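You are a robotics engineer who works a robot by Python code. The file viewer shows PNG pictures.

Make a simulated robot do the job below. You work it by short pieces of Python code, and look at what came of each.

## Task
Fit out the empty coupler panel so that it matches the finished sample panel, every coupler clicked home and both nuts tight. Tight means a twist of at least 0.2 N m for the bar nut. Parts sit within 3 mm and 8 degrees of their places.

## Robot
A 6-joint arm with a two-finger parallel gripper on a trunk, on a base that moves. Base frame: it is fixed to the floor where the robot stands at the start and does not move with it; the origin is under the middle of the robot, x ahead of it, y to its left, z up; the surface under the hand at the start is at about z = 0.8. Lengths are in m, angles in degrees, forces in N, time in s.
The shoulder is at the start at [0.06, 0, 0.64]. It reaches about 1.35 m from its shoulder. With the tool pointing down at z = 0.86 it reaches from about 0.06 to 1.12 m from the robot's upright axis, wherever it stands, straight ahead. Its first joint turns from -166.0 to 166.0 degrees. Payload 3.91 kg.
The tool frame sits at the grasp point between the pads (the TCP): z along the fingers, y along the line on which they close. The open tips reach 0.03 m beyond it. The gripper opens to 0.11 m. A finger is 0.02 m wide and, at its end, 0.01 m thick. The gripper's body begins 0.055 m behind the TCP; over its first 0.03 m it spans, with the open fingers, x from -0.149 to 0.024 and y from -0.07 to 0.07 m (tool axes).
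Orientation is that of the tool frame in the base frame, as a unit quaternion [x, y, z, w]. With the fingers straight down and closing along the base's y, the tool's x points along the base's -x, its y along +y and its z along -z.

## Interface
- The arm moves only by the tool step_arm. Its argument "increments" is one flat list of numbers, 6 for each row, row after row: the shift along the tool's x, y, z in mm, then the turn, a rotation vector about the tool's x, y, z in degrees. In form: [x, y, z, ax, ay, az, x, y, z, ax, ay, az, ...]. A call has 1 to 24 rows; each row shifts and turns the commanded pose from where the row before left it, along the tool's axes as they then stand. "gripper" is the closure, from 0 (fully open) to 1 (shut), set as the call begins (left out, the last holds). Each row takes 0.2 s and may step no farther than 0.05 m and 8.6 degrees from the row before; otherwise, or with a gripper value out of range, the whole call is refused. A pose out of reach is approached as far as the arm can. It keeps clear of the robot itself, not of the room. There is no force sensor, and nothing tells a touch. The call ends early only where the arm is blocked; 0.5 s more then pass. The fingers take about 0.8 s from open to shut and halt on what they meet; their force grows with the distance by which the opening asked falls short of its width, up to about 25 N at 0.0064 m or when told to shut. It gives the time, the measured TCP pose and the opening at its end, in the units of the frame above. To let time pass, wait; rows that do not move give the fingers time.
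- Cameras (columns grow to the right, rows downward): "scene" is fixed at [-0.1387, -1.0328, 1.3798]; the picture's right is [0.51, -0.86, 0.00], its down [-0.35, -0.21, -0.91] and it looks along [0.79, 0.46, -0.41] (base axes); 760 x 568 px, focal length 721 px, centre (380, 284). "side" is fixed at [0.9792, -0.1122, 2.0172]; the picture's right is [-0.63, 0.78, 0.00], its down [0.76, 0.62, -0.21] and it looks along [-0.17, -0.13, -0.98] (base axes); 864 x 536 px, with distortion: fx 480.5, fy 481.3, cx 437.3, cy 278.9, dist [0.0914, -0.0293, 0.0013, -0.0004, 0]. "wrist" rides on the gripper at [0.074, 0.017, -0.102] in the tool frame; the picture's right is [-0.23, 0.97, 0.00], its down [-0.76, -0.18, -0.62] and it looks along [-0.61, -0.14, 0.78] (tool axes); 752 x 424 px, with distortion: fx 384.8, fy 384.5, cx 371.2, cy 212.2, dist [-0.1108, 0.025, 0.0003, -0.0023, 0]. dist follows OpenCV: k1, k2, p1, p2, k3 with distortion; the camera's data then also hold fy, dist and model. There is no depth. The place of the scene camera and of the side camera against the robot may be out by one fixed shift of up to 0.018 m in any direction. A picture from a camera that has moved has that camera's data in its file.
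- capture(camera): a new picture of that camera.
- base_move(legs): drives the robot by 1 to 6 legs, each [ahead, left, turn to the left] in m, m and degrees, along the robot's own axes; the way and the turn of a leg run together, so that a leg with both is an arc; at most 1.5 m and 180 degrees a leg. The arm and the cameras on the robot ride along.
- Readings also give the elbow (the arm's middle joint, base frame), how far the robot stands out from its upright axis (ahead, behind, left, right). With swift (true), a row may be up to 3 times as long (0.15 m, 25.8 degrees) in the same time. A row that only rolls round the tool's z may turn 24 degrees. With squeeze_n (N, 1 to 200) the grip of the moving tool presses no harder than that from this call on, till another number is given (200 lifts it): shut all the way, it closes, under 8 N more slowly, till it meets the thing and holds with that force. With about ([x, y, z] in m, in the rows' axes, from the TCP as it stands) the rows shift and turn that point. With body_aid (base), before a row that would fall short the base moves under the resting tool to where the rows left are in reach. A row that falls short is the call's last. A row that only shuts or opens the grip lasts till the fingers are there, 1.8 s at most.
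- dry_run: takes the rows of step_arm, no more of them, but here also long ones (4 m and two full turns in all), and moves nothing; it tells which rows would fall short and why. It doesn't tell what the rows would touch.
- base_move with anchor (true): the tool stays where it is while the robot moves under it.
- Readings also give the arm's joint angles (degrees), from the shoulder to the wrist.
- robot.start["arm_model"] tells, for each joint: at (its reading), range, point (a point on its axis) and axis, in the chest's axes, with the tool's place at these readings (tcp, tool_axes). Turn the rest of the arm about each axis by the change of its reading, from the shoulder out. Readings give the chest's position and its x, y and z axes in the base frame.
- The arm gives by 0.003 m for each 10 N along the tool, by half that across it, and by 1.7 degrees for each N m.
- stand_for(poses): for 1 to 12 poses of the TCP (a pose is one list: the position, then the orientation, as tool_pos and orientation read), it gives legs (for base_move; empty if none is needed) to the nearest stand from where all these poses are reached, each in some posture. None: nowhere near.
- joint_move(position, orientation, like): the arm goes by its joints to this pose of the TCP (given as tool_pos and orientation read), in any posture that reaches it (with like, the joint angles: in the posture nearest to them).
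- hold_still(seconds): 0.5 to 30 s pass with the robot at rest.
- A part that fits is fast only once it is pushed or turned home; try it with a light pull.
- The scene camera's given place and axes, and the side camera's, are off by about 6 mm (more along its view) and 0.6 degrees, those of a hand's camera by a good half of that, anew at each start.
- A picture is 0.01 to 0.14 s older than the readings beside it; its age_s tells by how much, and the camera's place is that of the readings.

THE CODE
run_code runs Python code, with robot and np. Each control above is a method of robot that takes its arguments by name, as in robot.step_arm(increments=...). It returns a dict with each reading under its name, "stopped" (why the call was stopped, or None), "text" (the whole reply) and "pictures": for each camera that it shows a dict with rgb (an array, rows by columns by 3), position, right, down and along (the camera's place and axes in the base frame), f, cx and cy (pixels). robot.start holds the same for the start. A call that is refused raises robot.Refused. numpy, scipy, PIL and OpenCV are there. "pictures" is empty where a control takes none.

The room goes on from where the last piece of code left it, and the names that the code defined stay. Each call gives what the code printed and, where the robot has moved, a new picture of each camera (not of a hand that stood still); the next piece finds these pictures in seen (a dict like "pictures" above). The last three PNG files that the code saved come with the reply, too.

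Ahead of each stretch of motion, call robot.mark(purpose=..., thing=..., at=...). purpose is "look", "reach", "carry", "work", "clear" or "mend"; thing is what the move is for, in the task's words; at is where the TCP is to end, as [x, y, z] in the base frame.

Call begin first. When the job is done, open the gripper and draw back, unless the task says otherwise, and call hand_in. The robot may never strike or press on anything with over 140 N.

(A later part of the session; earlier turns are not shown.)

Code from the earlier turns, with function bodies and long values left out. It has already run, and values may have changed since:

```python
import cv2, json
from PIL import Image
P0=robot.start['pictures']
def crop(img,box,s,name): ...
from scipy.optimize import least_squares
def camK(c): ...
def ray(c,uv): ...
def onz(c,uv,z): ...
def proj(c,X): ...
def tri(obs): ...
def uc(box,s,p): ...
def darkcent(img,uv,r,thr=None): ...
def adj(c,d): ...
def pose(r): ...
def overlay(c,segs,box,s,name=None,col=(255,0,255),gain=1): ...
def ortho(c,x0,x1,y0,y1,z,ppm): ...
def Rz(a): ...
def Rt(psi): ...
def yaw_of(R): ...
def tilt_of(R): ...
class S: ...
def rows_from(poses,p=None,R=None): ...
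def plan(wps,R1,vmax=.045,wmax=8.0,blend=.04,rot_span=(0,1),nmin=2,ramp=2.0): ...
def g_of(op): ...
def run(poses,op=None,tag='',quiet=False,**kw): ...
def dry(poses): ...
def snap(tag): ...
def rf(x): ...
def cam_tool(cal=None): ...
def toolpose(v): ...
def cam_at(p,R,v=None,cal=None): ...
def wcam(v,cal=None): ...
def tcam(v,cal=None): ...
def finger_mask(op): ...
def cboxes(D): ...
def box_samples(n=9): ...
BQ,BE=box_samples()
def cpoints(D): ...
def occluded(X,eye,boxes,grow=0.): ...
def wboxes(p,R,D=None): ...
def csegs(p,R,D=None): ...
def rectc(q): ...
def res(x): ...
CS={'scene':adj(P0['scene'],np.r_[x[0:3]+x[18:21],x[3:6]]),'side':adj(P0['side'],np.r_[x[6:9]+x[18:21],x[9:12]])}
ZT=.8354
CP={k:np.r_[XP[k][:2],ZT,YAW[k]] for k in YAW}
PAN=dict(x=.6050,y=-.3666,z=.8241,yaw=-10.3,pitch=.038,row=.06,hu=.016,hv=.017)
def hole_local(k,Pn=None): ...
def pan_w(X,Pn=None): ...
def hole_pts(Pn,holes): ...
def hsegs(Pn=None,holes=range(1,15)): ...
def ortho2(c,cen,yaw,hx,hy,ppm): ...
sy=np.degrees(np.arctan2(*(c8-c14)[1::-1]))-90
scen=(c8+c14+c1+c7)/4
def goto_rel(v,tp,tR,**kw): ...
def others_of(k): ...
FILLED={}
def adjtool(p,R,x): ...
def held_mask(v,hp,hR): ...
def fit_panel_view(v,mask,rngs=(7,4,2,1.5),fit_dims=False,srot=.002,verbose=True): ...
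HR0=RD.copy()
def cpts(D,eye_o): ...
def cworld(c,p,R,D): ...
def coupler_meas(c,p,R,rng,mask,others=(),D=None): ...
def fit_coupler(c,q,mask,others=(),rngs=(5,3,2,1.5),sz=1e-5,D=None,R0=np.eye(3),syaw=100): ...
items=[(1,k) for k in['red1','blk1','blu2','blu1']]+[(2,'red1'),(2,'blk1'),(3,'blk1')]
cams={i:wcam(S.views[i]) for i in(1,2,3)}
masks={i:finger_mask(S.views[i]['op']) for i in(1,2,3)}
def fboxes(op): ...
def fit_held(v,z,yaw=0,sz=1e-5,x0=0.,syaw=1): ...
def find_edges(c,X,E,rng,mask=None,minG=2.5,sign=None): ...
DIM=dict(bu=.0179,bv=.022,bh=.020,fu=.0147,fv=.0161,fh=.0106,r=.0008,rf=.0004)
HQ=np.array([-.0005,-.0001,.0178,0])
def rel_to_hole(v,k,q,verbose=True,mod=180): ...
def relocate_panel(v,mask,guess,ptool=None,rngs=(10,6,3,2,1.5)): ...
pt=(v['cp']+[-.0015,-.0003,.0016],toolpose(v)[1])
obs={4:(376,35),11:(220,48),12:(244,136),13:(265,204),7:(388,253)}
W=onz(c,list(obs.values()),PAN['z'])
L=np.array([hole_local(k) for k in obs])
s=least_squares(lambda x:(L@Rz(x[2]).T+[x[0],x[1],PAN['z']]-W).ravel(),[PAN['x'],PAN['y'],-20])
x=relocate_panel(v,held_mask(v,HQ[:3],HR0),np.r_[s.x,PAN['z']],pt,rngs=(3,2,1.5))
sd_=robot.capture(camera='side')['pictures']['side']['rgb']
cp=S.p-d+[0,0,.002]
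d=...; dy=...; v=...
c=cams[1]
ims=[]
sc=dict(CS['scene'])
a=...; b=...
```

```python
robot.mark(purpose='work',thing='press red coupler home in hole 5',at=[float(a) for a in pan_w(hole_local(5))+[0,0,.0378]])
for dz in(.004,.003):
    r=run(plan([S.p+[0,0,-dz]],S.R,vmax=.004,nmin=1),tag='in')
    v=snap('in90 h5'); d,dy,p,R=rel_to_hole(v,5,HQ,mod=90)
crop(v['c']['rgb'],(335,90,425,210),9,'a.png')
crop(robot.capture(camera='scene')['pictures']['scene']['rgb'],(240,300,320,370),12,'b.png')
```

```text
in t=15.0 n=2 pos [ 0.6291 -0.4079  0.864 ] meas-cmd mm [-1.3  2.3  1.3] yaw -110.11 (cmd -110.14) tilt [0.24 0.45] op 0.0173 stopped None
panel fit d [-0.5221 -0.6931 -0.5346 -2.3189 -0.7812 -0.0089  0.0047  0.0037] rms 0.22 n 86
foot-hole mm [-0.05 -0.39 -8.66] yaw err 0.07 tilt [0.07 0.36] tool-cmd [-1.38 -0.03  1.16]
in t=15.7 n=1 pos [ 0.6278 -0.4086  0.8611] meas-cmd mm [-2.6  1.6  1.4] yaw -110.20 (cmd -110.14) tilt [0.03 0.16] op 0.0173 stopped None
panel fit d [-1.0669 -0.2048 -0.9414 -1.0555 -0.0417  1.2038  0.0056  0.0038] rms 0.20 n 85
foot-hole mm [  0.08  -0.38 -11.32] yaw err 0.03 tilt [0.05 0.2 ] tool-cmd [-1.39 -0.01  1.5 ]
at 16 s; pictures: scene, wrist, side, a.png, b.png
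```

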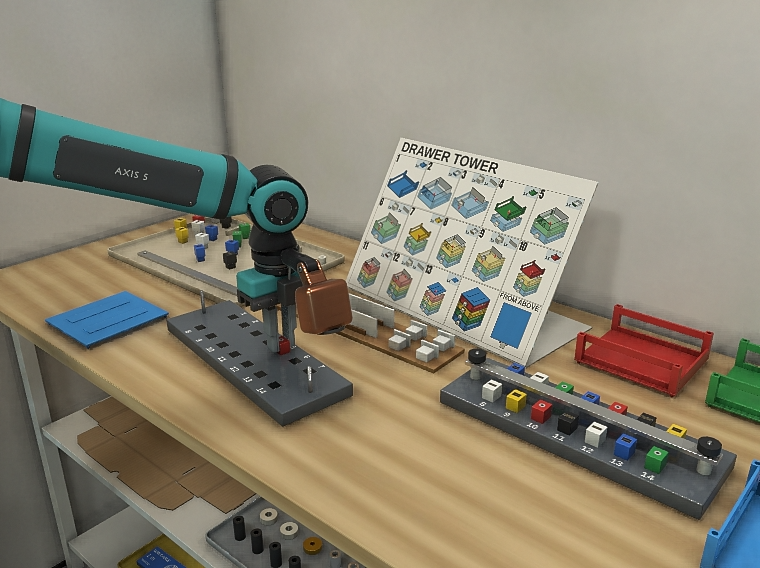

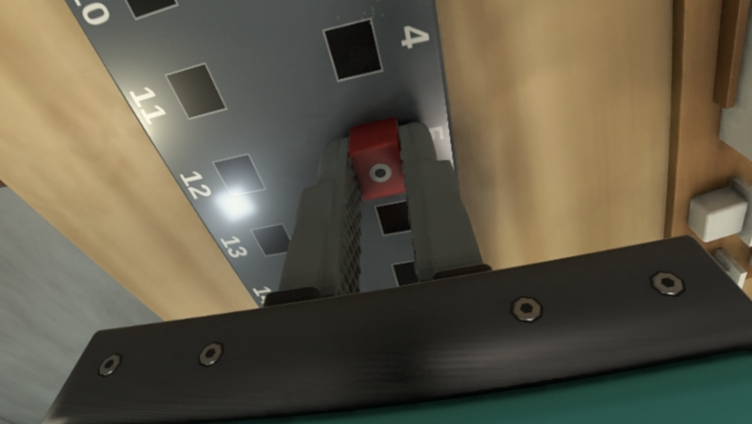

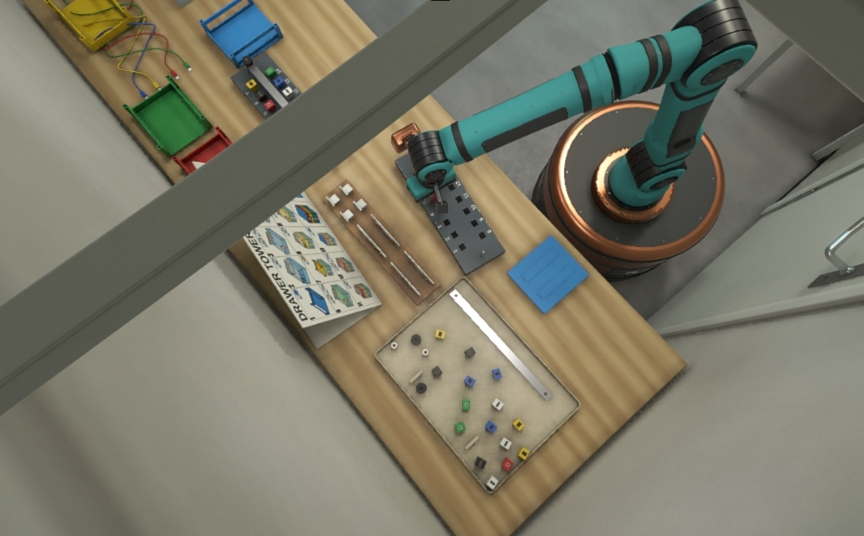

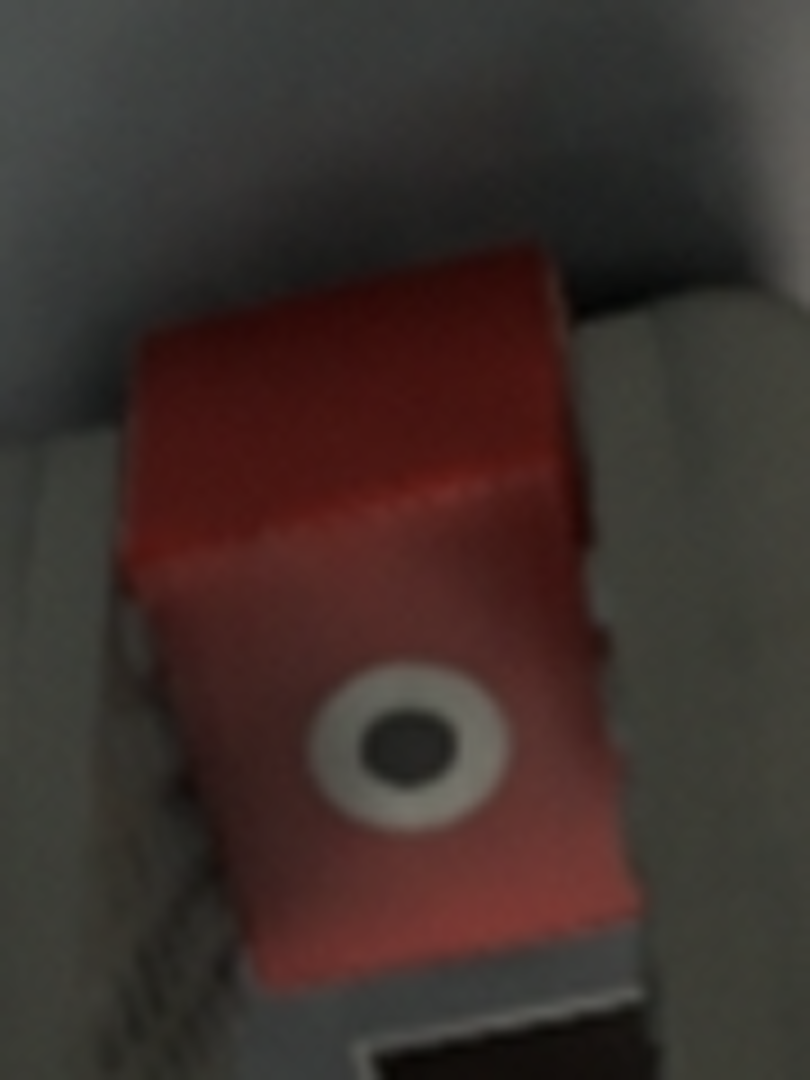

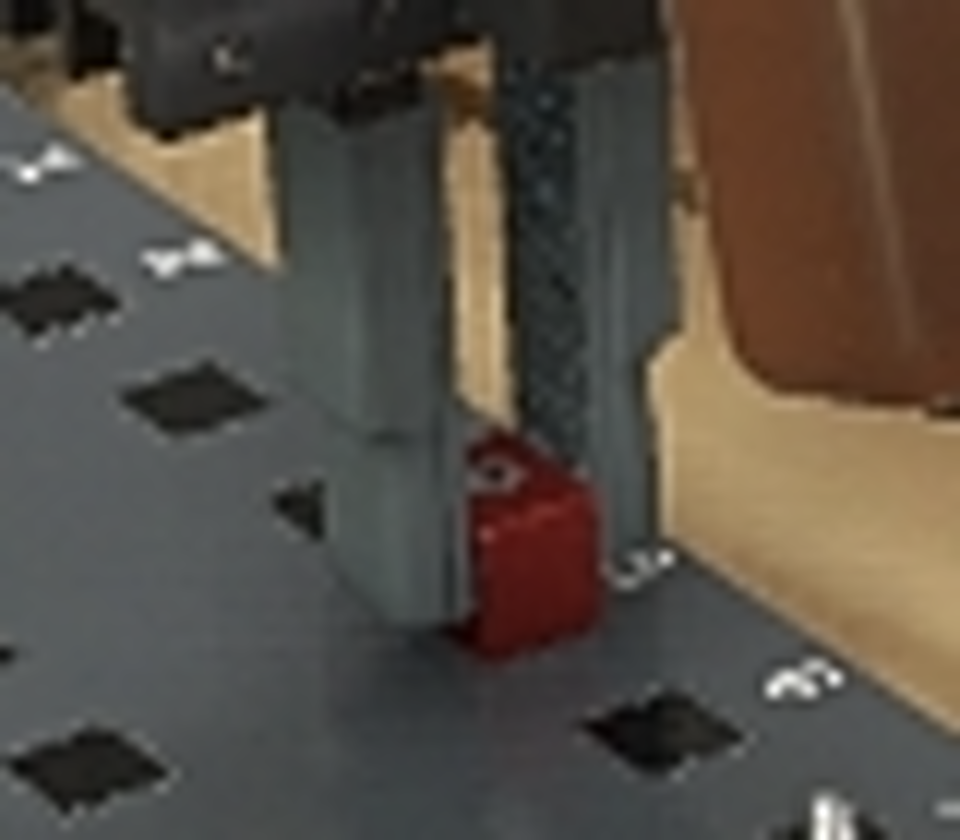

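```python
z0=S.p.copy()
r=run(plan([z0+[0,0,-.005]],S.R,vmax=.004),tag='press')
v=snap('press h5'); d,dy,p,R=rel_to_hole(v,5,HQ,mod=90)
r=run(plan([z0+[0,0,.0025]],S.R,vmax=.004),tag='pull')
v=snap('pull h5'); d,dy,p,R=rel_to_hole(v,5,HQ,mod=90)
crop(v['c']['rgb'],(335,90,425,210),9,'a.png')
crop(robot.capture(camera='scene')['pictures']['scene']['rgb'],(150,280,370,430),5,'b.png')
```

```text
press t=16.3 n=2 pos [ 0.6274 -0.4085  0.8613] meas-cmd mm [-3.   1.7  6.6] yaw -110.11 (cmd -110.14) tilt [-0.12 -0.23] op 0.0173 stopped None
panel fit d [-0.2012 -1.042  -1.0559 -0.8786  0.0118  0.479   0.006   0.0039] rms 0.21 n 86
foot-hole mm [ -0.04  -0.42 -11.16] yaw err 0.03 tilt [-0.12 -0.24] tool-cmd [-1.88  0.1   6.66]
pull t=16.9 n=2 pos [ 0.6273 -0.4086  0.8614] meas-cmd mm [-3.1  1.6 -0.8] yaw -110.11 (cmd -110.14) tilt [ 0.04 -0.25] op 0.0173 stopped None
panel fit d [-0.2227 -1.0527 -1.0766 -1.2678 -0.1353  0.4109  0.0059  0.0044] rms 0.20 n 86
foot-hole mm [ -0.1   -0.41 -11.02] yaw err 0.09 tilt [-0.03 -0.28] tool-cmd [-1.97  0.04 -0.7 ]
at 17 s; pictures: scene, wrist, side, a.png, b.png
```

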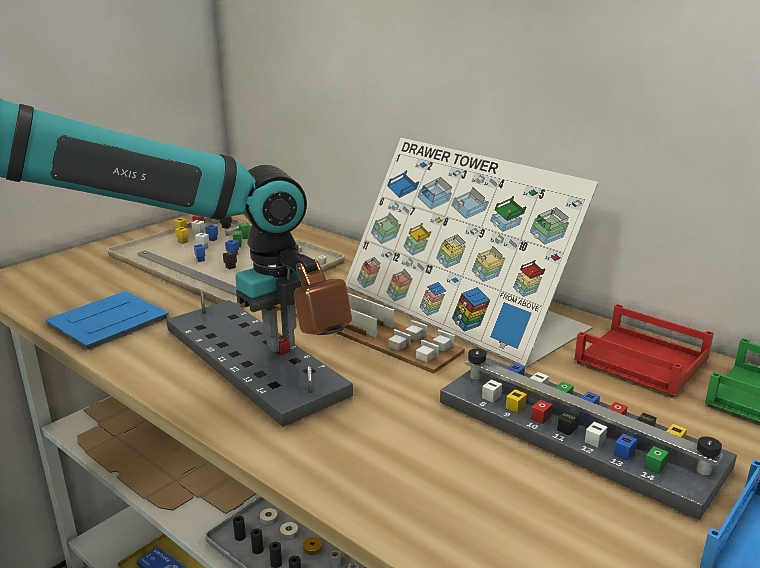

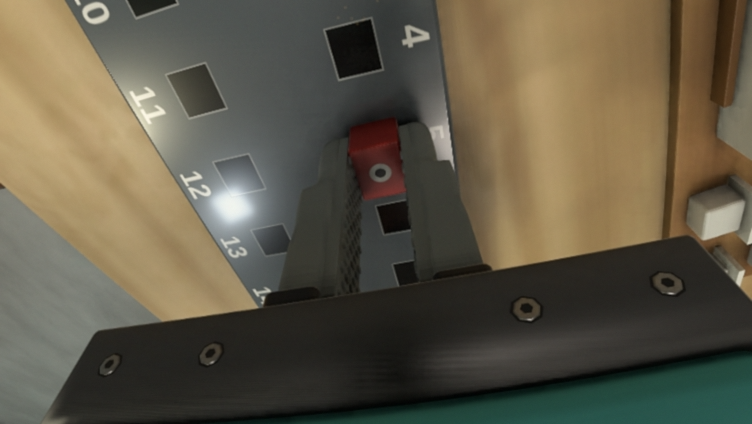

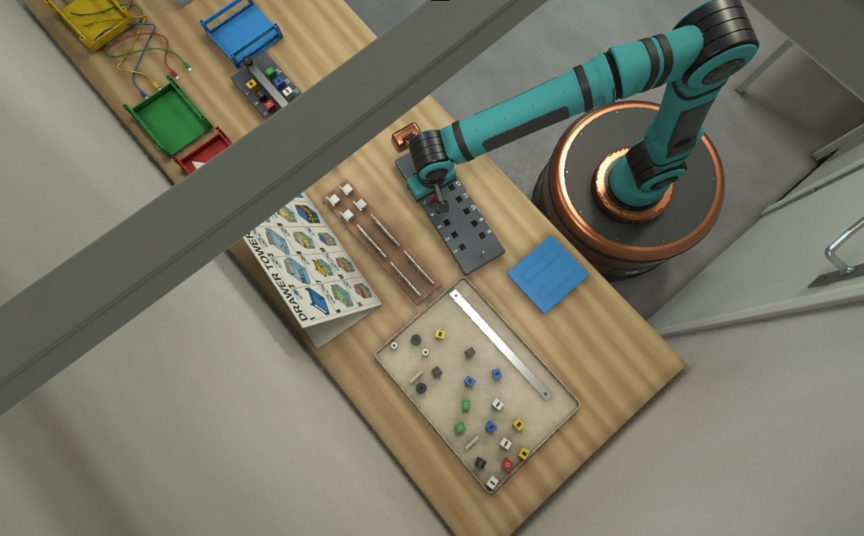

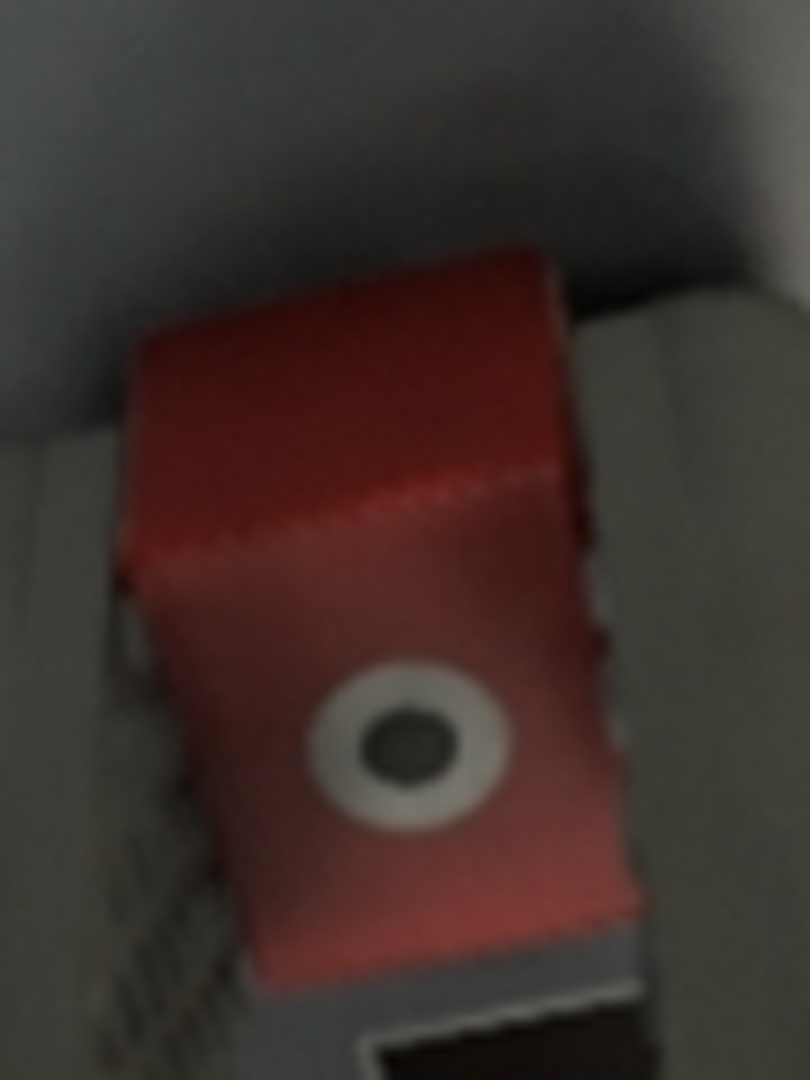

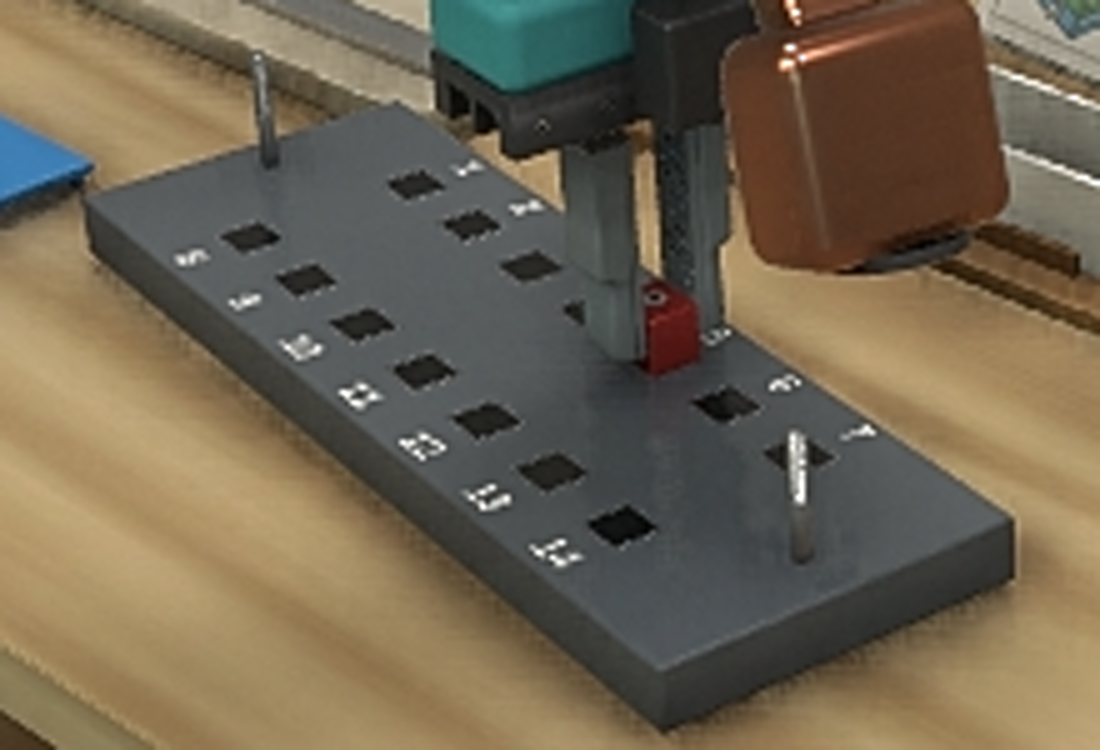

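```python
sd_=robot.capture(camera='side')['pictures']['side']['rgb']
cs=dict(CS['side']);cs['rgb']=sd_
overlay(cs,[],(560,120,864,420),4,'a.png',gain=1.8)
p,R=toolpose(S.views[0]); cc=dict(CS['scene'])
def boxsegs(lo,hi,p,R):
    c=(np.array(lo)+hi)/2;h=(np.array(hi)-lo)/2; out=[]
    for ax in range(3):
        o=[a for a in range(3) if a!=ax]
        for s0 in(-1,1):
            for s1 in(-1,1):
                q=np.zeros((2,3));q[:,ax]=[-1,1];q[:,o[0]]=s0;q[:,o[1]]=s1; out.append((c+q*h)@R.T+p)
    return out
segs=boxsegs([.064,.007,-.112],[.084,.027,-.092],p,R)+boxsegs([-.149,-.07,-.085],[.024,.07,-.055],p,R)+[np.array([[0,0,.03],[0,0,-.25]])@R.T+p]
overlay(cc,segs,(20,0,250,230),5,'b.png',col=(255,255,0),gain=1.4)
p,R=toolpose(S.views[-1])
segs=boxsegs([.064,.007,-.112],[.084,.027,-.092],p,R)+boxsegs([-.149,-.07,-.085],[.024,.07,-.055],p,R)+[np.array([[0,0,.03],[0,0,-.25]])@R.T+p]
overlay(cs,segs,(370,100,490,240),8,'c.png',col=(255,255,0),gain=1.4)
```

```text
at 17 s; pictures: a.png, b.png, c.png
```

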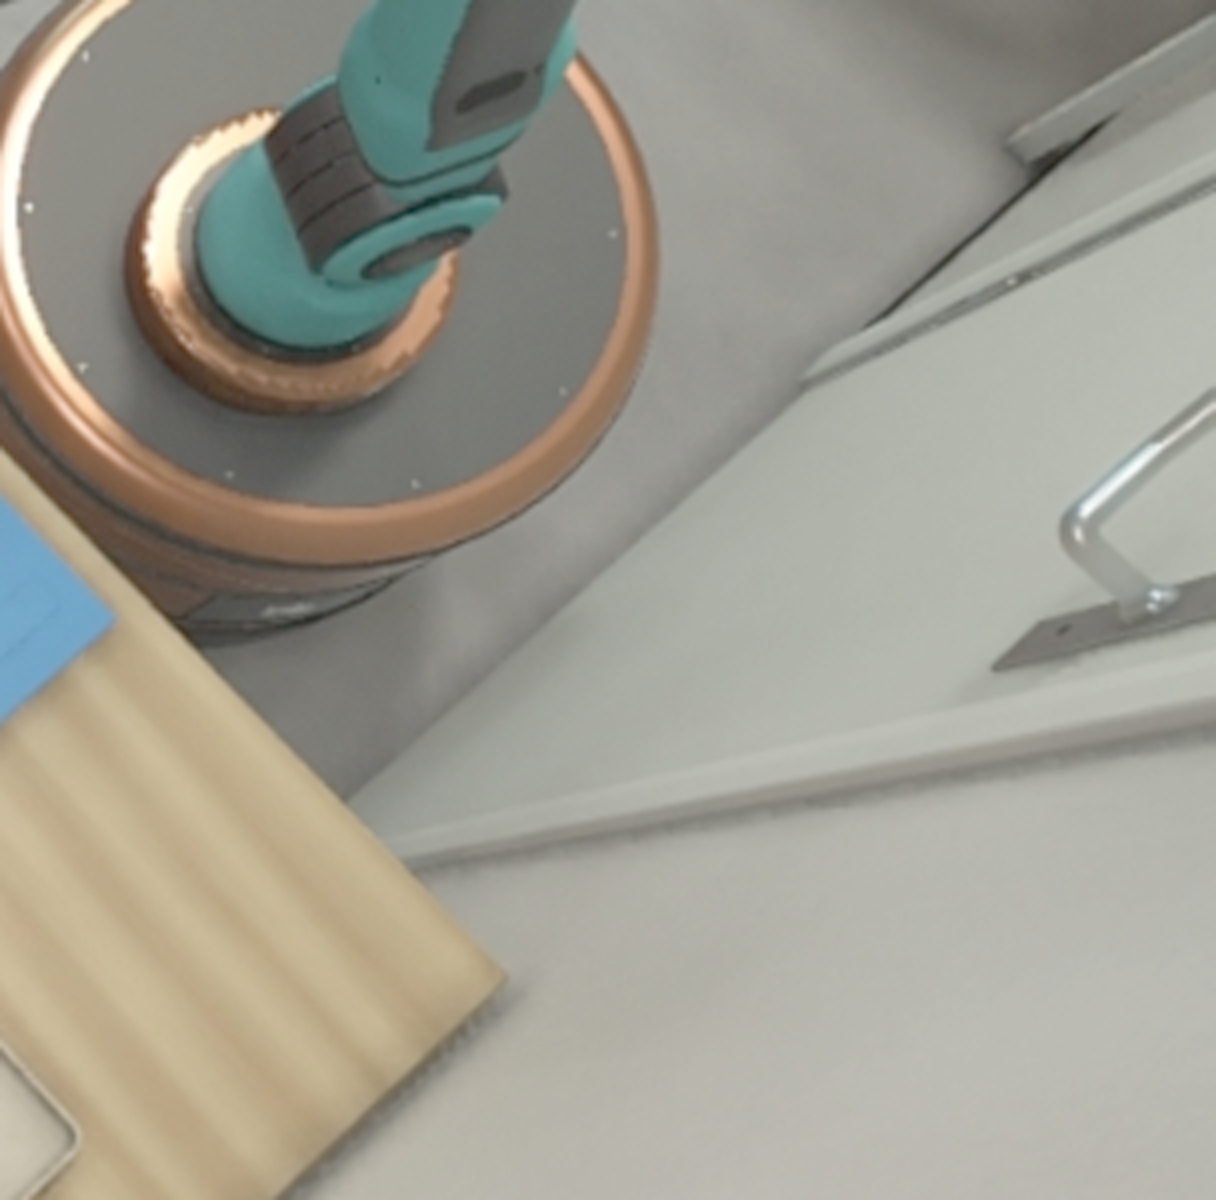

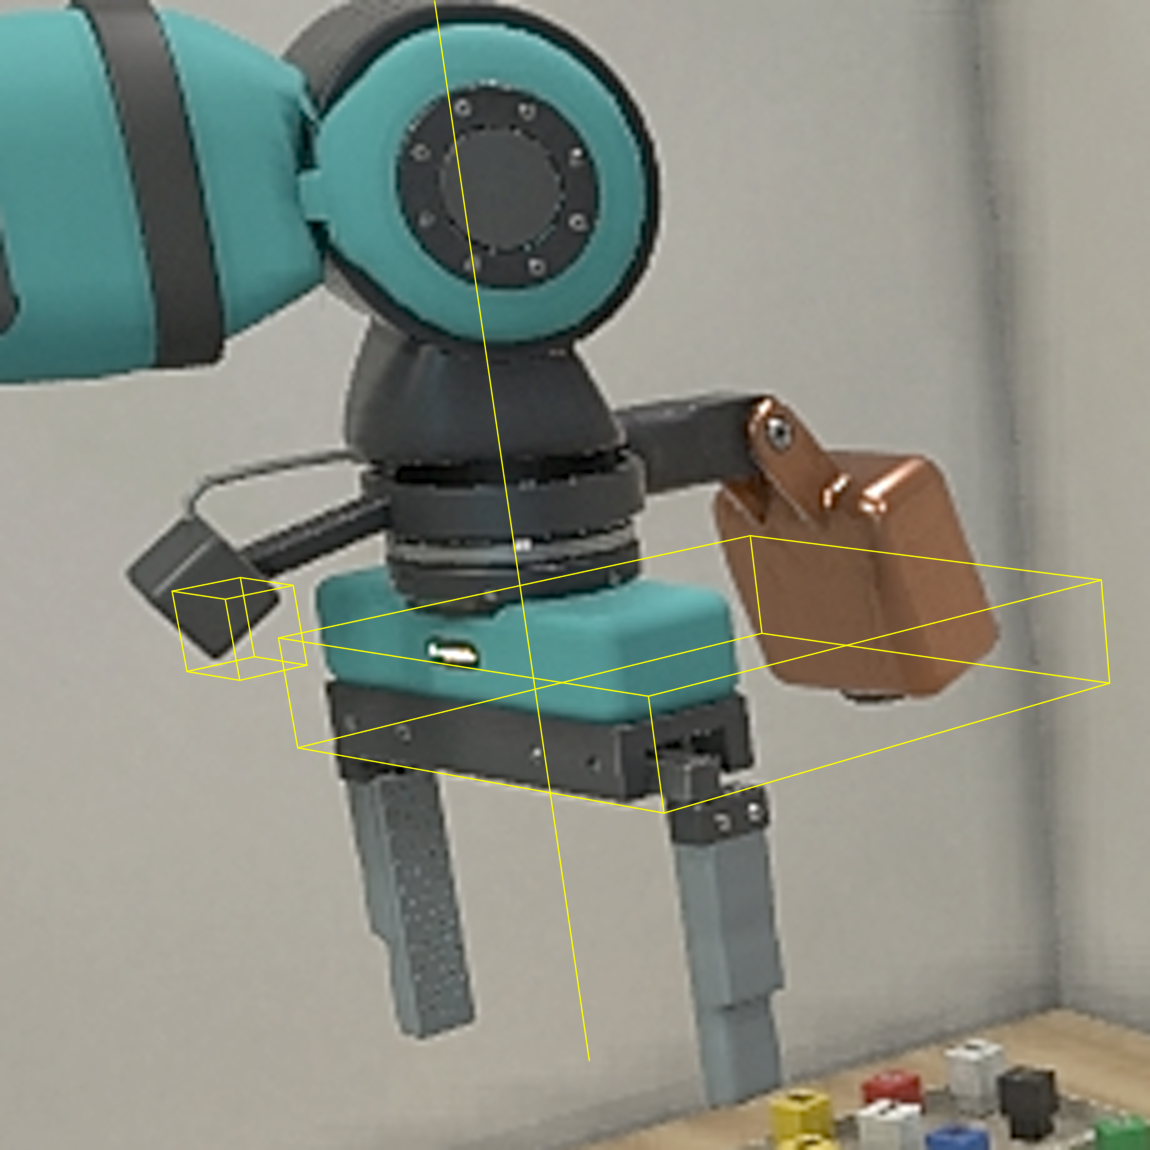

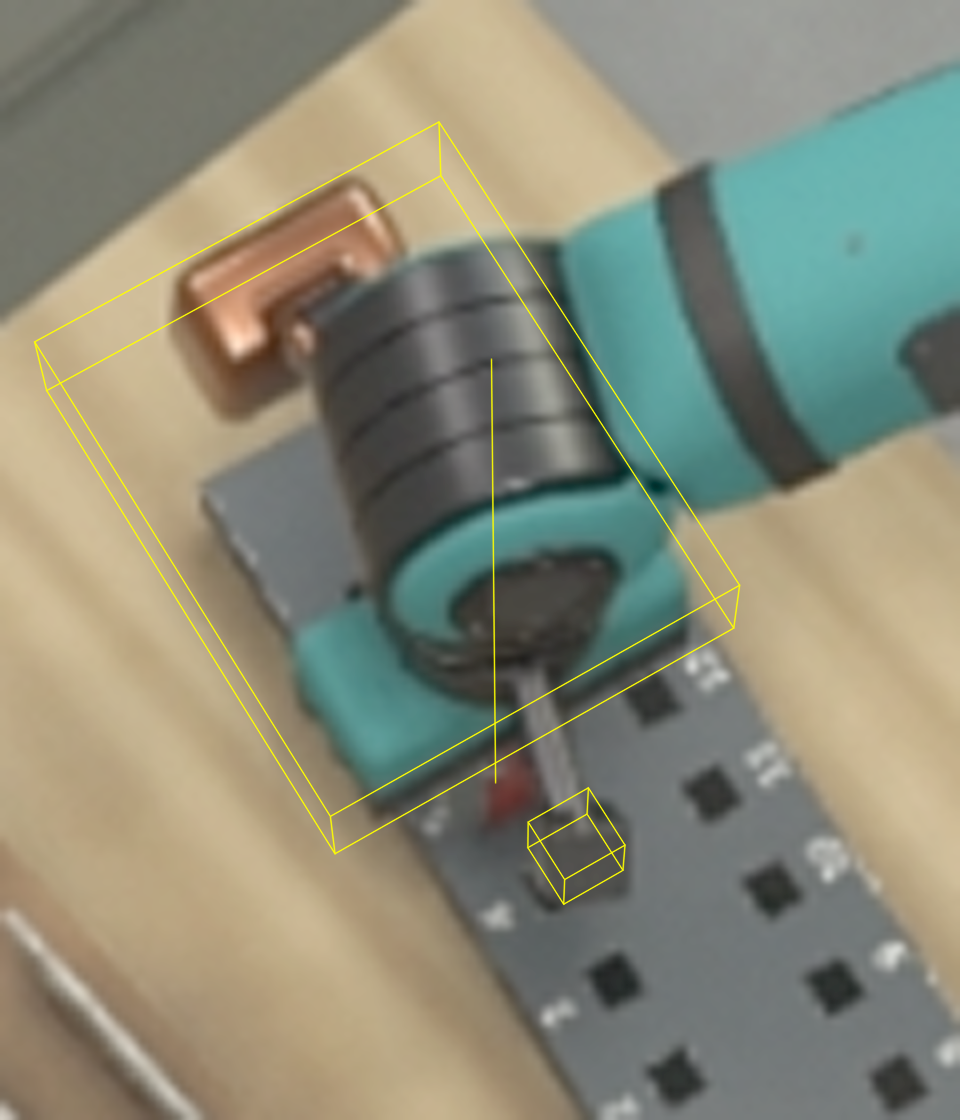

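```python
FILLED={5:'red'}; CP.pop('red1',None)
ZSEAT=.0195; DSEAT=-.0111
def seat_pose(k): return pan_w(hole_local(k))+[0,0,ZSEAT],Rz(PAN['yaw']+90)
def fit_panel_view(v,mask,rngs=(6,3,2,1.5),srot=.0015,verbose=True,init=None,skip=(),extra_occ=()):
    p0,R0=toolpose(v); x=np.zeros(6); holes=[k for k in range(1,15) if k not in FILLED and k not in skip]
    if init is not None: x[:3]=init-p0
    occ={k:wboxes(*seat_pose(k))[:1] for k in FILLED}; allocc=[b for k in occ for b in occ[k]]+list(extra_occ)
    mk=lambda x: cam_at(*adjtool(p0,R0,x),v); nb=len(BQ)
    for rng in rngs:
        c=mk(x); XX=[];MM=[];NN=[];WW=[]
        if holes:
            X,E=hole_pts(PAN,holes); ok,m,n,w=find_edges(c,X,E,rng,mask,minG=6)
            Y=X-c['position']; ok&=~occluded(X,c['position'],allocc,.001)&(Y@c['along']>.55*np.linalg.norm(Y,axis=1))
            XX.append(X[ok]);MM.append(m[ok]);NN.append(n[ok]);WW.append(w[ok])
        nh=sum(map(len,XX))
        for k in FILLED:
            p,R=seat_pose(k); Y=p-c['position']
            if Y@c['along']<.6*np.linalg.norm(Y): continue
            idx,m,n,w=coupler_meas(c,p,R,rng,mask,[b for kk in occ if kk!=k for b in occ[kk]]+list(extra_occ))
            X=cworld(c,p,R,DIM)[idx]; g=(idx<nb)&(X[:,2]>PAN['z']+.002)
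            XX.append(X[g]);MM.append(m[g]);NN.append(n[g]);WW.append(w[g]*.6)
        X,m,n,w=np.vstack(XX),np.vstack(MM),np.vstack(NN),np.concatenate(WW)
        def f(x): return np.r_[((proj(mk(x),X)-m)*n).sum(1)*w,x[:3]/.003*.3,x[3:6]/srot*.3]
        s=least_squares(f,x,x_scale=.001,loss='cauchy',f_scale=.4); x=s.x
    S.fitq=(float(np.median(np.abs(s.fun[:-6]))),nh,len(X)-nh)
    if verbose: print('  panel fit d',np.round(x*1000,1),'med %.2f holes %d couplers %d'%S.fitq)
    return adjtool(p0,R0,x)+(x,)
def rel_to_hole(v,k,q,verbose=True):
    hp,hR=q[:3],Rz(q[3])@HR0
    p,R,x=fit_panel_view(v,held_mask(v,hp,hR),verbose=verbose)
    W=R@hR; foot=p+R@hp+W@[0,0,-DIM['bh']-DIM['fh']]
    d=foot-pan_w(hole_local(k)); dy=(np.degrees(np.arctan2(W[1,0],W[0,0]))-PAN['yaw']-90+90)%180-90
    if verbose: print('  foot-hole mm',np.round(d*1000,2),'yaw err %.2f'%dy,'tilt',np.round(tilt_of(R),2),'tool-cmd',np.round((p-v['cp'])*1000,2))
    return d,dy,p,R
v=S.views[-1]; rel_to_hole(v,5,HQ) if False else None
OFF=np.array([-.0014,.0003,.0013])   # tool minus command
def near_angle(a,ref,mod=180): return a+mod*np.round((ref-a)/mod)
def leave_to(tp,psi,op,open_first=None,zt=.925,blend=.05,span=(.15,.85),tag='hover'):
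    if open_first is not None: run([(S.p,S.R)],op=open_first,tag='open',quiet=True)
    ps=plan([np.r_[S.p[:2],zt],np.r_[tp[:2],zt],tp],Rt(psi),blend=blend,rot_span=span)
    return run(ps,op=op,tag=tag)
def reach(name,grip,psi_ref=-100,open_first=None,label=None):
    q=CP[name]; psi=near_angle(q[3]+(90 if grip=='B' else 0),psi_ref); S.name,S.grip=name,grip
    robot.mark(purpose='reach',thing=label or name,at=[float(q[0]),float(q[1]),ZT+.0175])
    op=.032 if grip=='A' else .034
    leave_to(np.r_[q[:2],ZT+.042]-OFF,psi,op,open_first,tag='hover '+name)
    v=snap('hover '+name); return look_tray(v,name)
def look_tray(v,name):
    c=wcam(v); mask=finger_mask(v['op']); q0=CP[name]; best=None
    for dyaw in(0,-6,6):
        q,e,n=fit_coupler(c,q0+[0,0,0,dyaw],mask,others_of(name),rngs=(8,5,3,2,1.5),sz=.0007)
        if best is None or e/n**.5<best[1]/best[2]**.5: best=(q,e,n)
    q,e,n=best; print('  %s fit'%name,q,'shift',np.round((q-q0)*[1e3,1e3,1e3,1],1),e,n)
    S.q=q; S.v=v; S.qual=(e,n)
    uv=proj(c,q[:3]); S.im1=overlay(c,csegs(q[:3],Rz(q[3])),(290,60,470,240),3,col=(0,255,0),gain=1.4)
    return q
COL=dict(red='red',blu='blue',blk='black',wht='white',yel='yellow',grn='green')
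robot.mark(purpose='clear',thing='red coupler',at=[float(a) for a in S.p+[0,0,.04]])
run([(S.p,S.R)],op=.032,tag='open')
v=snap('open h5'); p,R,x=fit_panel_view(v,finger_mask(v['op']))
q=fit_coupler(cam_at(p,R,v),np.r_[seat_pose(5)[0],PAN['yaw']+90],finger_mask(v['op']),sz=.01); print(q,seat_pose(5)[0])
reach('blu1','A',label='blue coupler')
Image.fromarray(S.im1).save('a.png')
```

```text
open t=17.4 n=1 pos [ 0.6294 -0.4084  0.8639] meas-cmd mm [-1.   1.8  1.7] yaw -110.11 (cmd -110.14) tilt [ 0.04 -0.25] op 0.0322 stopped None
  panel fit d [ 0.5 -0.4 -0.2 -4.4  0.3  2.5] med 0.13 holes 92 couplers 60
(array([ 0.6282, -0.4108,  0.8428, 70.5926]), 0.34, 87) [ 0.6285 -0.4102  0.8436]
hover blu1 t=21.2 n=14 pos [ 0.8769 -0.005   0.8793] meas-cmd mm [-0.9  3.6  3.2] yaw -122.77 (cmd -123.02) tilt [-0.05  0.1 ] op 0.0322 stopped None
  blu1 fit [ 0.8775 -0.0075  0.835  56.1491] shift [ 1.1  0.8 -0.4 -0.8] 0.45 92
at 21 s; pictures: scene, wrist, side, a.png
```

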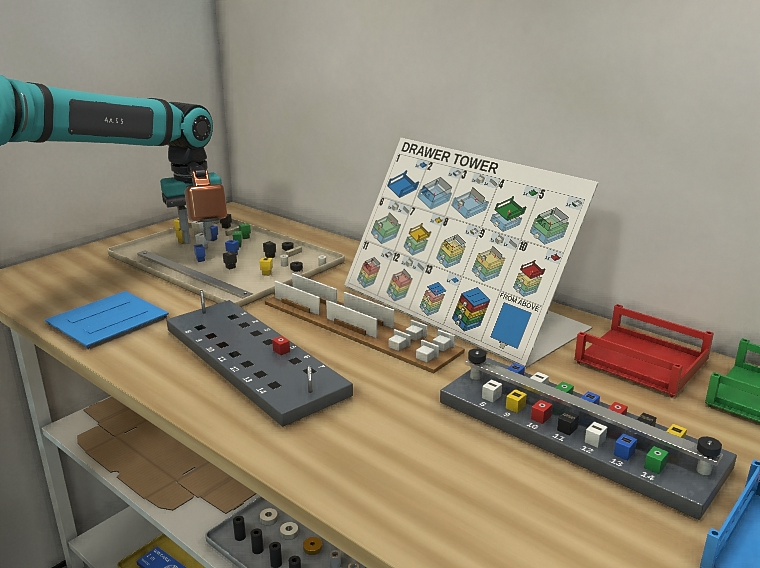

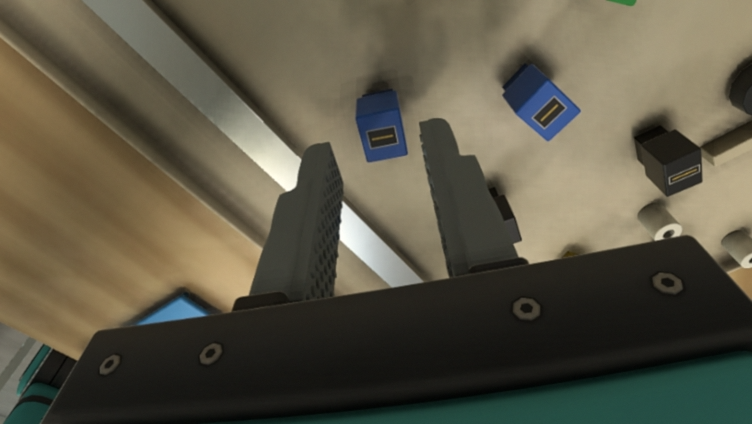

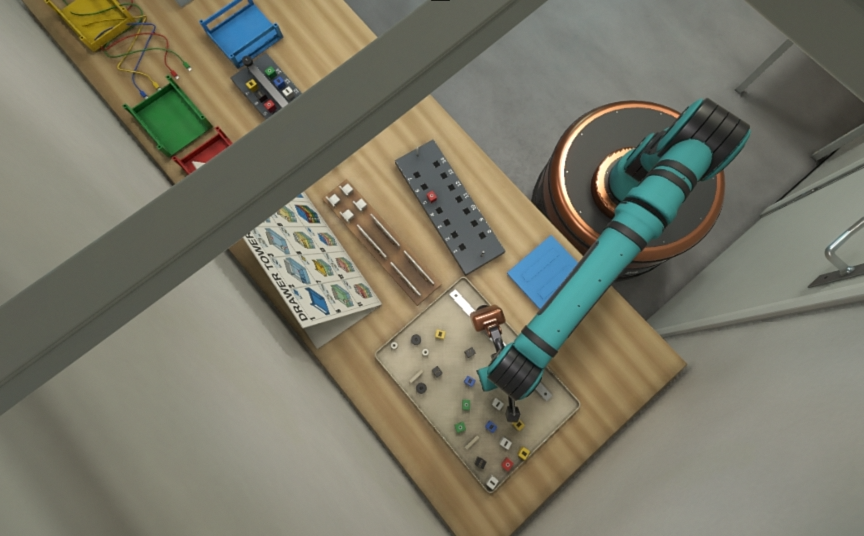

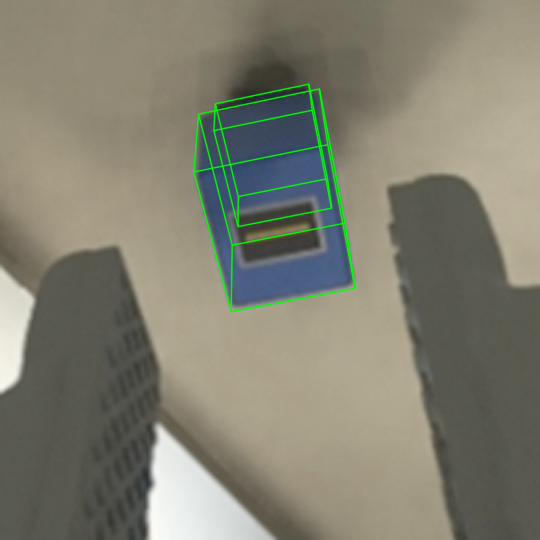

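```python
ZSEAT=.0192
def grasp():
    q,v=S.q,S.v; hy=0 if S.grip=='A' else 90
    psi=near_angle(q[3]+hy,yaw_of(S.R))
    cp,cR=goto_rel(v,np.r_[q[:2],q[2]+.0175],Rt(psi)); cR=Rt(yaw_of(cR))
    assert np.linalg.norm((cp-S.p)[:2])<.008 and abs(cp[2]-.8515)<.004,(cp,S.p)
    run(plan([cp+[0,0,.016],cp],cR,vmax=.014,blend=.008,rot_span=(0,.6)),tag='down',quiet=True)
    v=snap('at '+S.name)
    hq,e,n=fit_coupler(tcam(v),[0,0,.0175,hy],finger_mask(v['op']),rngs=(4,2.5,1.5,1.5),sz=.0005,R0=HR0)
    print('  in open fingers',np.round(hq*[1e3,1e3,1e3,1],2),e,n)
    assert abs(hq[1])<.003 and abs(hq[0])<.003
    S.hq=np.array([hq[0],-.0001,hq[2],hy])
    r=run([(S.p,S.R)],op=0,tag='close',quiet=True)
    w=.0173 if S.grip=='A' else .0213
    print('  opening',r['opening']); assert abs(r['opening']-w)<.0012
    CP.pop(S.name)
def carry(k):
    S.k=k; hq=S.hq; psi=near_angle(PAN['yaw']+90-hq[3],-70); R=Rt(psi); h=pan_w(hole_local(k))
    tp=h+[0,0,.007+DIM['bh']+DIM['fh']]-R@hq[:3]
    robot.mark(purpose='carry',thing='%s coupler to hole %d'%(COL[S.name[:3]],k),at=[float(a) for a in tp-[0,0,.018]])
    leave_to(tp-OFF,psi,None,zt=.94,span=(.15,.8),tag='hover h%d'%k)
    v=snap('hover h%d'%k); S.v=v
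    q,e,n=fit_coupler(tcam(v),hq,None,fboxes(v['op']),rngs=(2,1.5,1.5),sz=1e-5,R0=HR0,syaw=.3)
    print('  held',np.round(q*[1e3,1e3,1e3,1],2),e,n); S.hq_seen=q
    S.rel=rel_to_hole(v,k,hq)
    S.im2=overlay(cam_at(S.rel[2],S.rel[3],v),hsegs()+[s_@S.rel[3].T+S.rel[2] for s_ in csegs(hq[:3],Rz(hq[3])@HR0)[:12]],(200,30,470,240),3,col=(0,255,0),gain=1.4)
grasp(); carry(4); Image.fromarray(S.im2).save('a.png')
```

```text
in open fingers [ 0.93 -1.04 16.5   0.49] 0.48 93
  opening 0.0174
hover h4 t=26.4 n=14 pos [ 0.6414 -0.3739  0.8778] meas-cmd mm [-1.4  1.8  0.9] yaw -110.20 (cmd -110.08) tilt [ 0.16 -0.03] op 0.0174 stopped None
  held [ 1.15  0.18 16.5   0.08] 0.21 58
  panel fit d [ 0.4 -1.3 -0.8 -0.6  0.2  2. ] med 0.13 holes 83 couplers 23
  foot-hole mm [-0.5  -1.01  5.54] yaw err 0.05 tilt [0.11 0.19] tool-cmd [-1.74 -0.8  -0.17]
at 26 s; pictures: scene, wrist, side, a.png
```

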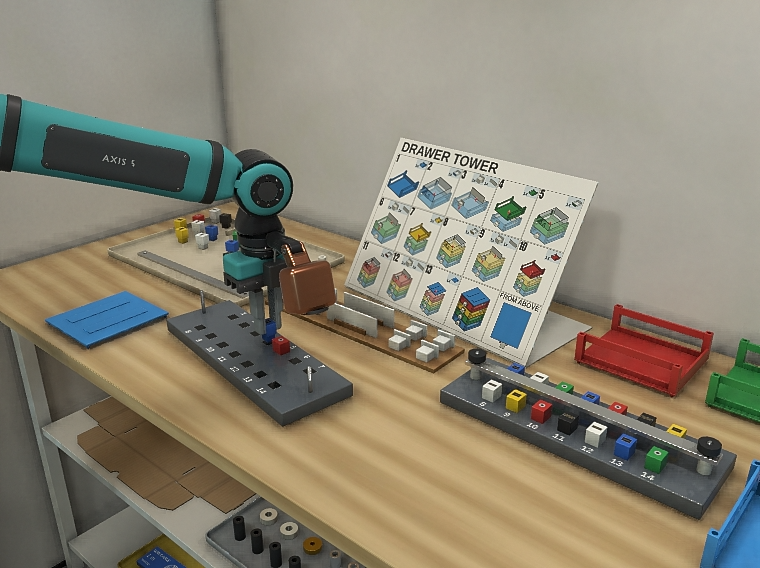

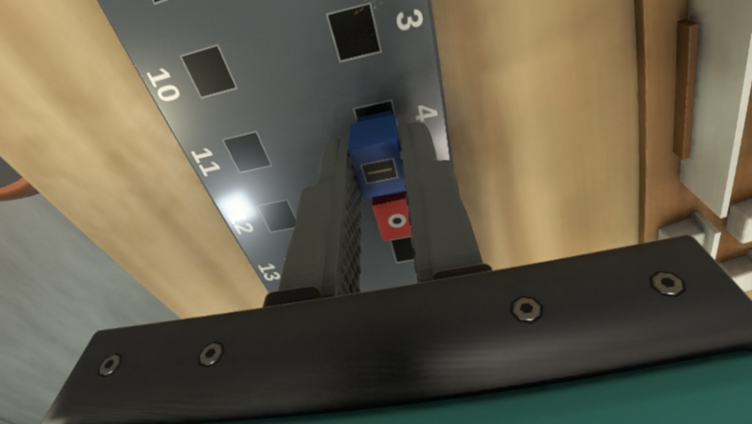

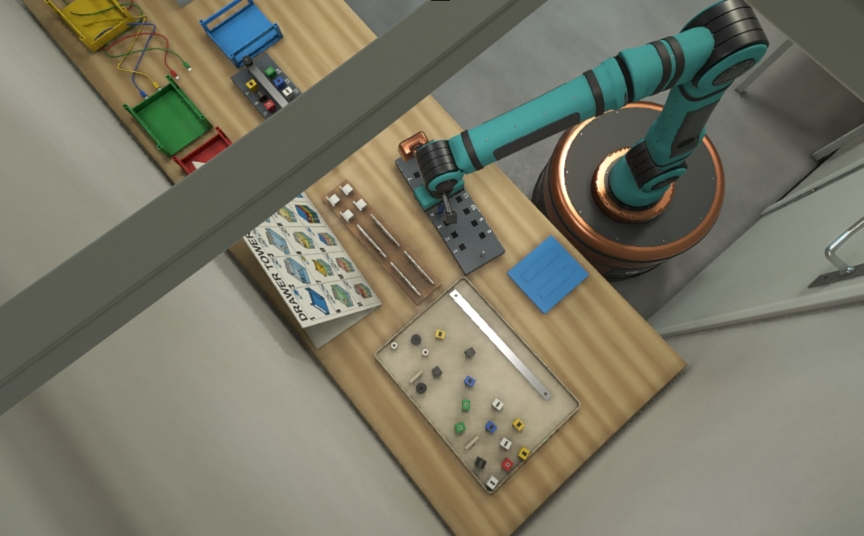

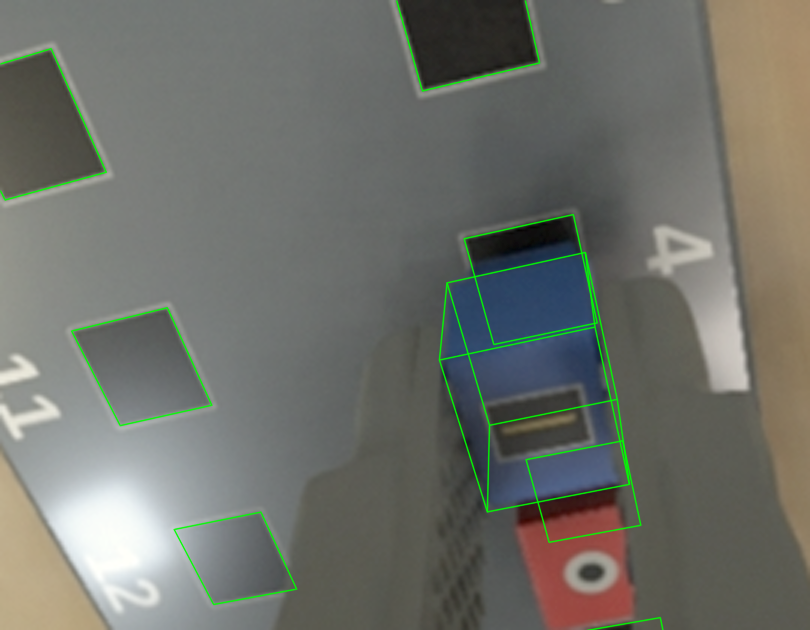

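```python
def insert(press=.0055,pull=.0022):
    k=S.k; v=snap('hover2'); d,dy,p,R=rel_to_hole(v,k,S.hq)
    assert np.linalg.norm(d[:2])<.004 and abs(dy)<2 and S.fitq[0]<.35
    base=S.p-d; R1=Rt(yaw_of(S.R)-dy); seat=base+[0,0,DSEAT]
    robot.mark(purpose='work',thing='click %s coupler home in hole %d'%(COL[S.name[:3]],k),at=[float(a) for a in seat+OFF])
    ps=[(base+[0,0,z],R1) for z in(.0035,.0005,-.004,DSEAT+.001,DSEAT-press*.7,DSEAT-press)]
    r=run(ps,tag='press',quiet=True)
    v=snap('press h%d'%k); d1,_,p1,_=rel_to_hole(v,k,S.hq,False); give=(p1-v['cp']-(p-S.v['cp']))[2]
    print('  pressed: depth %.2f give %.1f mm lateral'%(d1[2]*1e3,give*1e3),np.round(d1[:2]*1e3,2))
    assert d1[2]<-.0098,'not down'
    r=run([(seat+[0,0,-.001],R1),(seat+[0,0,pull],R1)],tag='pull',quiet=True)
    v=snap('pull h%d'%k); d2,_,p2,_=rel_to_hole(v,k,S.hq,False); give=(p2-v['cp']-(p-S.v['cp']))[2]
    print('  pulled: depth %.2f give %.1f mm'%(d2[2]*1e3,give*1e3))
    assert d2[2]-d1[2]<.0008,'came up'
    FILLED[k]=COL[S.name[:3]]
def release():
    robot.mark(purpose='clear',thing='%s coupler'%COL[S.name[:3]],at=[float(a) for a in S.p+[0,0,.04]])
    run([(S.p,S.R)],op=.030 if S.grip=='A' else .0275,tag='open',quiet=True)
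insert()
```

```text
panel fit d [ 0.4 -1.3 -0.8 -0.6  0.2  2. ] med 0.13 holes 83 couplers 23
  foot-hole mm [-0.5  -1.01  5.54] yaw err 0.05 tilt [0.1  0.19] tool-cmd [-1.74 -0.79 -0.16]
  pressed: depth -11.25 give 5.3 mm lateral [-0.55 -0.23]
  pulled: depth -11.23 give -2.3 mm
at 28 s; pictures: scene, wrist, side
```

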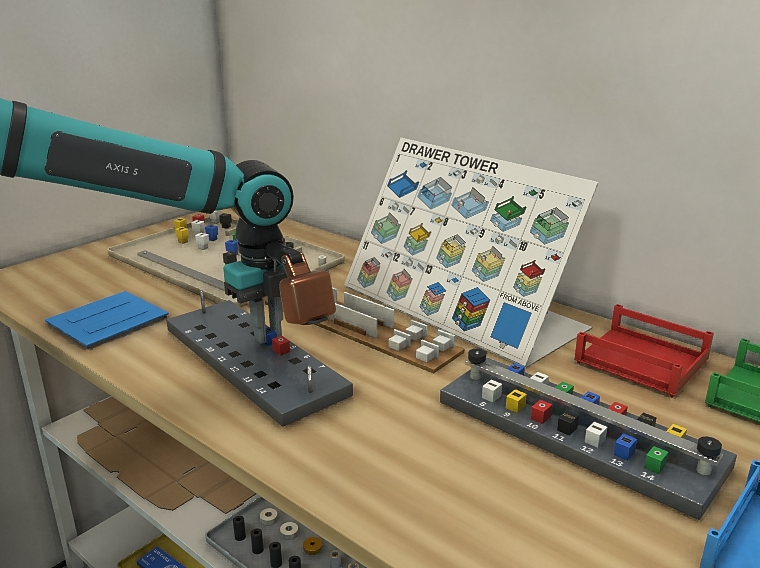

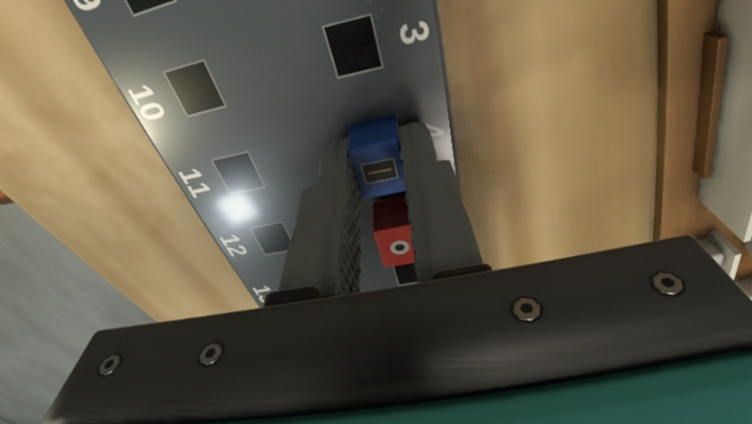

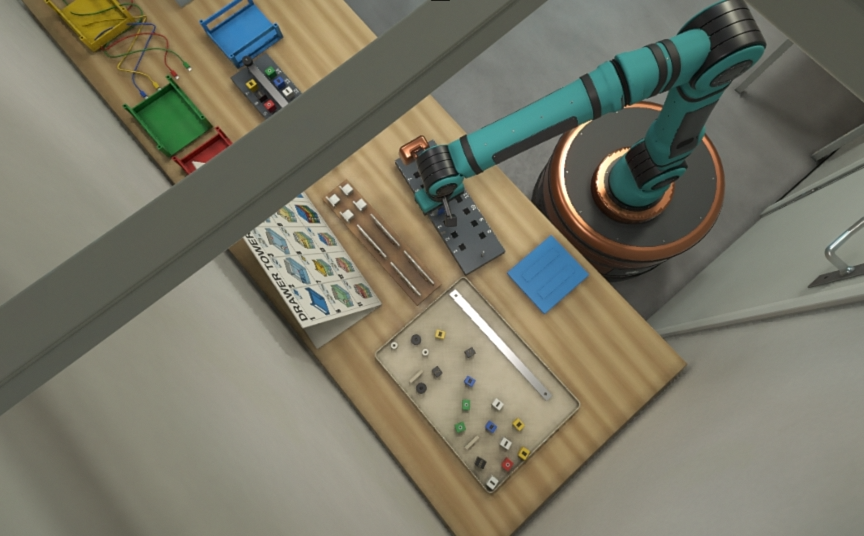

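```python
def cycle(name,grip,k,psi_ref=-100):
    release(); reach(name,grip,psi_ref,label=COL[name[:3]]+' coupler')
    assert S.qual[0]<.7 and S.qual[1]>50,S.qual
    grasp(); carry(k)
    a=np.zeros((630,1350,3),np.uint8); a[:540,:540]=S.im1; a[:,540:]=S.im2; Image.fromarray(a).save('cyc%d.png'%k)
    assert np.abs(S.hq_seen[:2]-S.hq[:2]).max()<.001,'part moved in the hand'
    insert()
cycle('yel1','A',7)
```

```text
hover yel1 t=31.7 n=11 pos [ 0.8886 -0.1701  0.8786] meas-cmd mm [-2.   1.9  2.5] yaw -66.59 (cmd -66.34) tilt [0.22 0.13] op 0.0321 stopped None
  yel1 fit [  0.8898  -0.1706   0.8353 112.7379] shift [ 0.5  1.  -0.1 -0.9] 0.36 92
  in open fingers [-0.25  0.3  17.56 -0.19] 0.42 94
  opening 0.017
hover h7 t=36.6 n=14 pos [ 0.6026 -0.4812  0.8793] meas-cmd mm [-1.3  0.6  1.3] yaw -109.95 (cmd -110.08) tilt [0.09 0.07] op 0.017 stopped None
  held [-0.78 -0.12 17.56  0.12] 0.22 46
  panel fit d [-0.1 -1.  -1.2 -1.9  0.3  0.7] med 0.11 holes 67 couplers 0
  foot-hole mm [-0.78 -1.05  6.73] yaw err 0.10 tilt [0.07 0.08] tool-cmd [-2.11 -0.81  1.03]
  panel fit d [-0.1 -1.  -1.2 -2.   0.4  0.8] med 0.11 holes 67 couplers 0
  foot-hole mm [-0.78 -1.05  6.73] yaw err 0.11 tilt [0.06 0.08] tool-cmd [-2.11 -0.8   1.03]
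  pressed: depth -12.03 give 4.6 mm lateral [-0.34 -0.23]
  pulled: depth -11.87 give -3.0 mm
at 39 s; pictures: scene, wrist, side, cyc7.png
```

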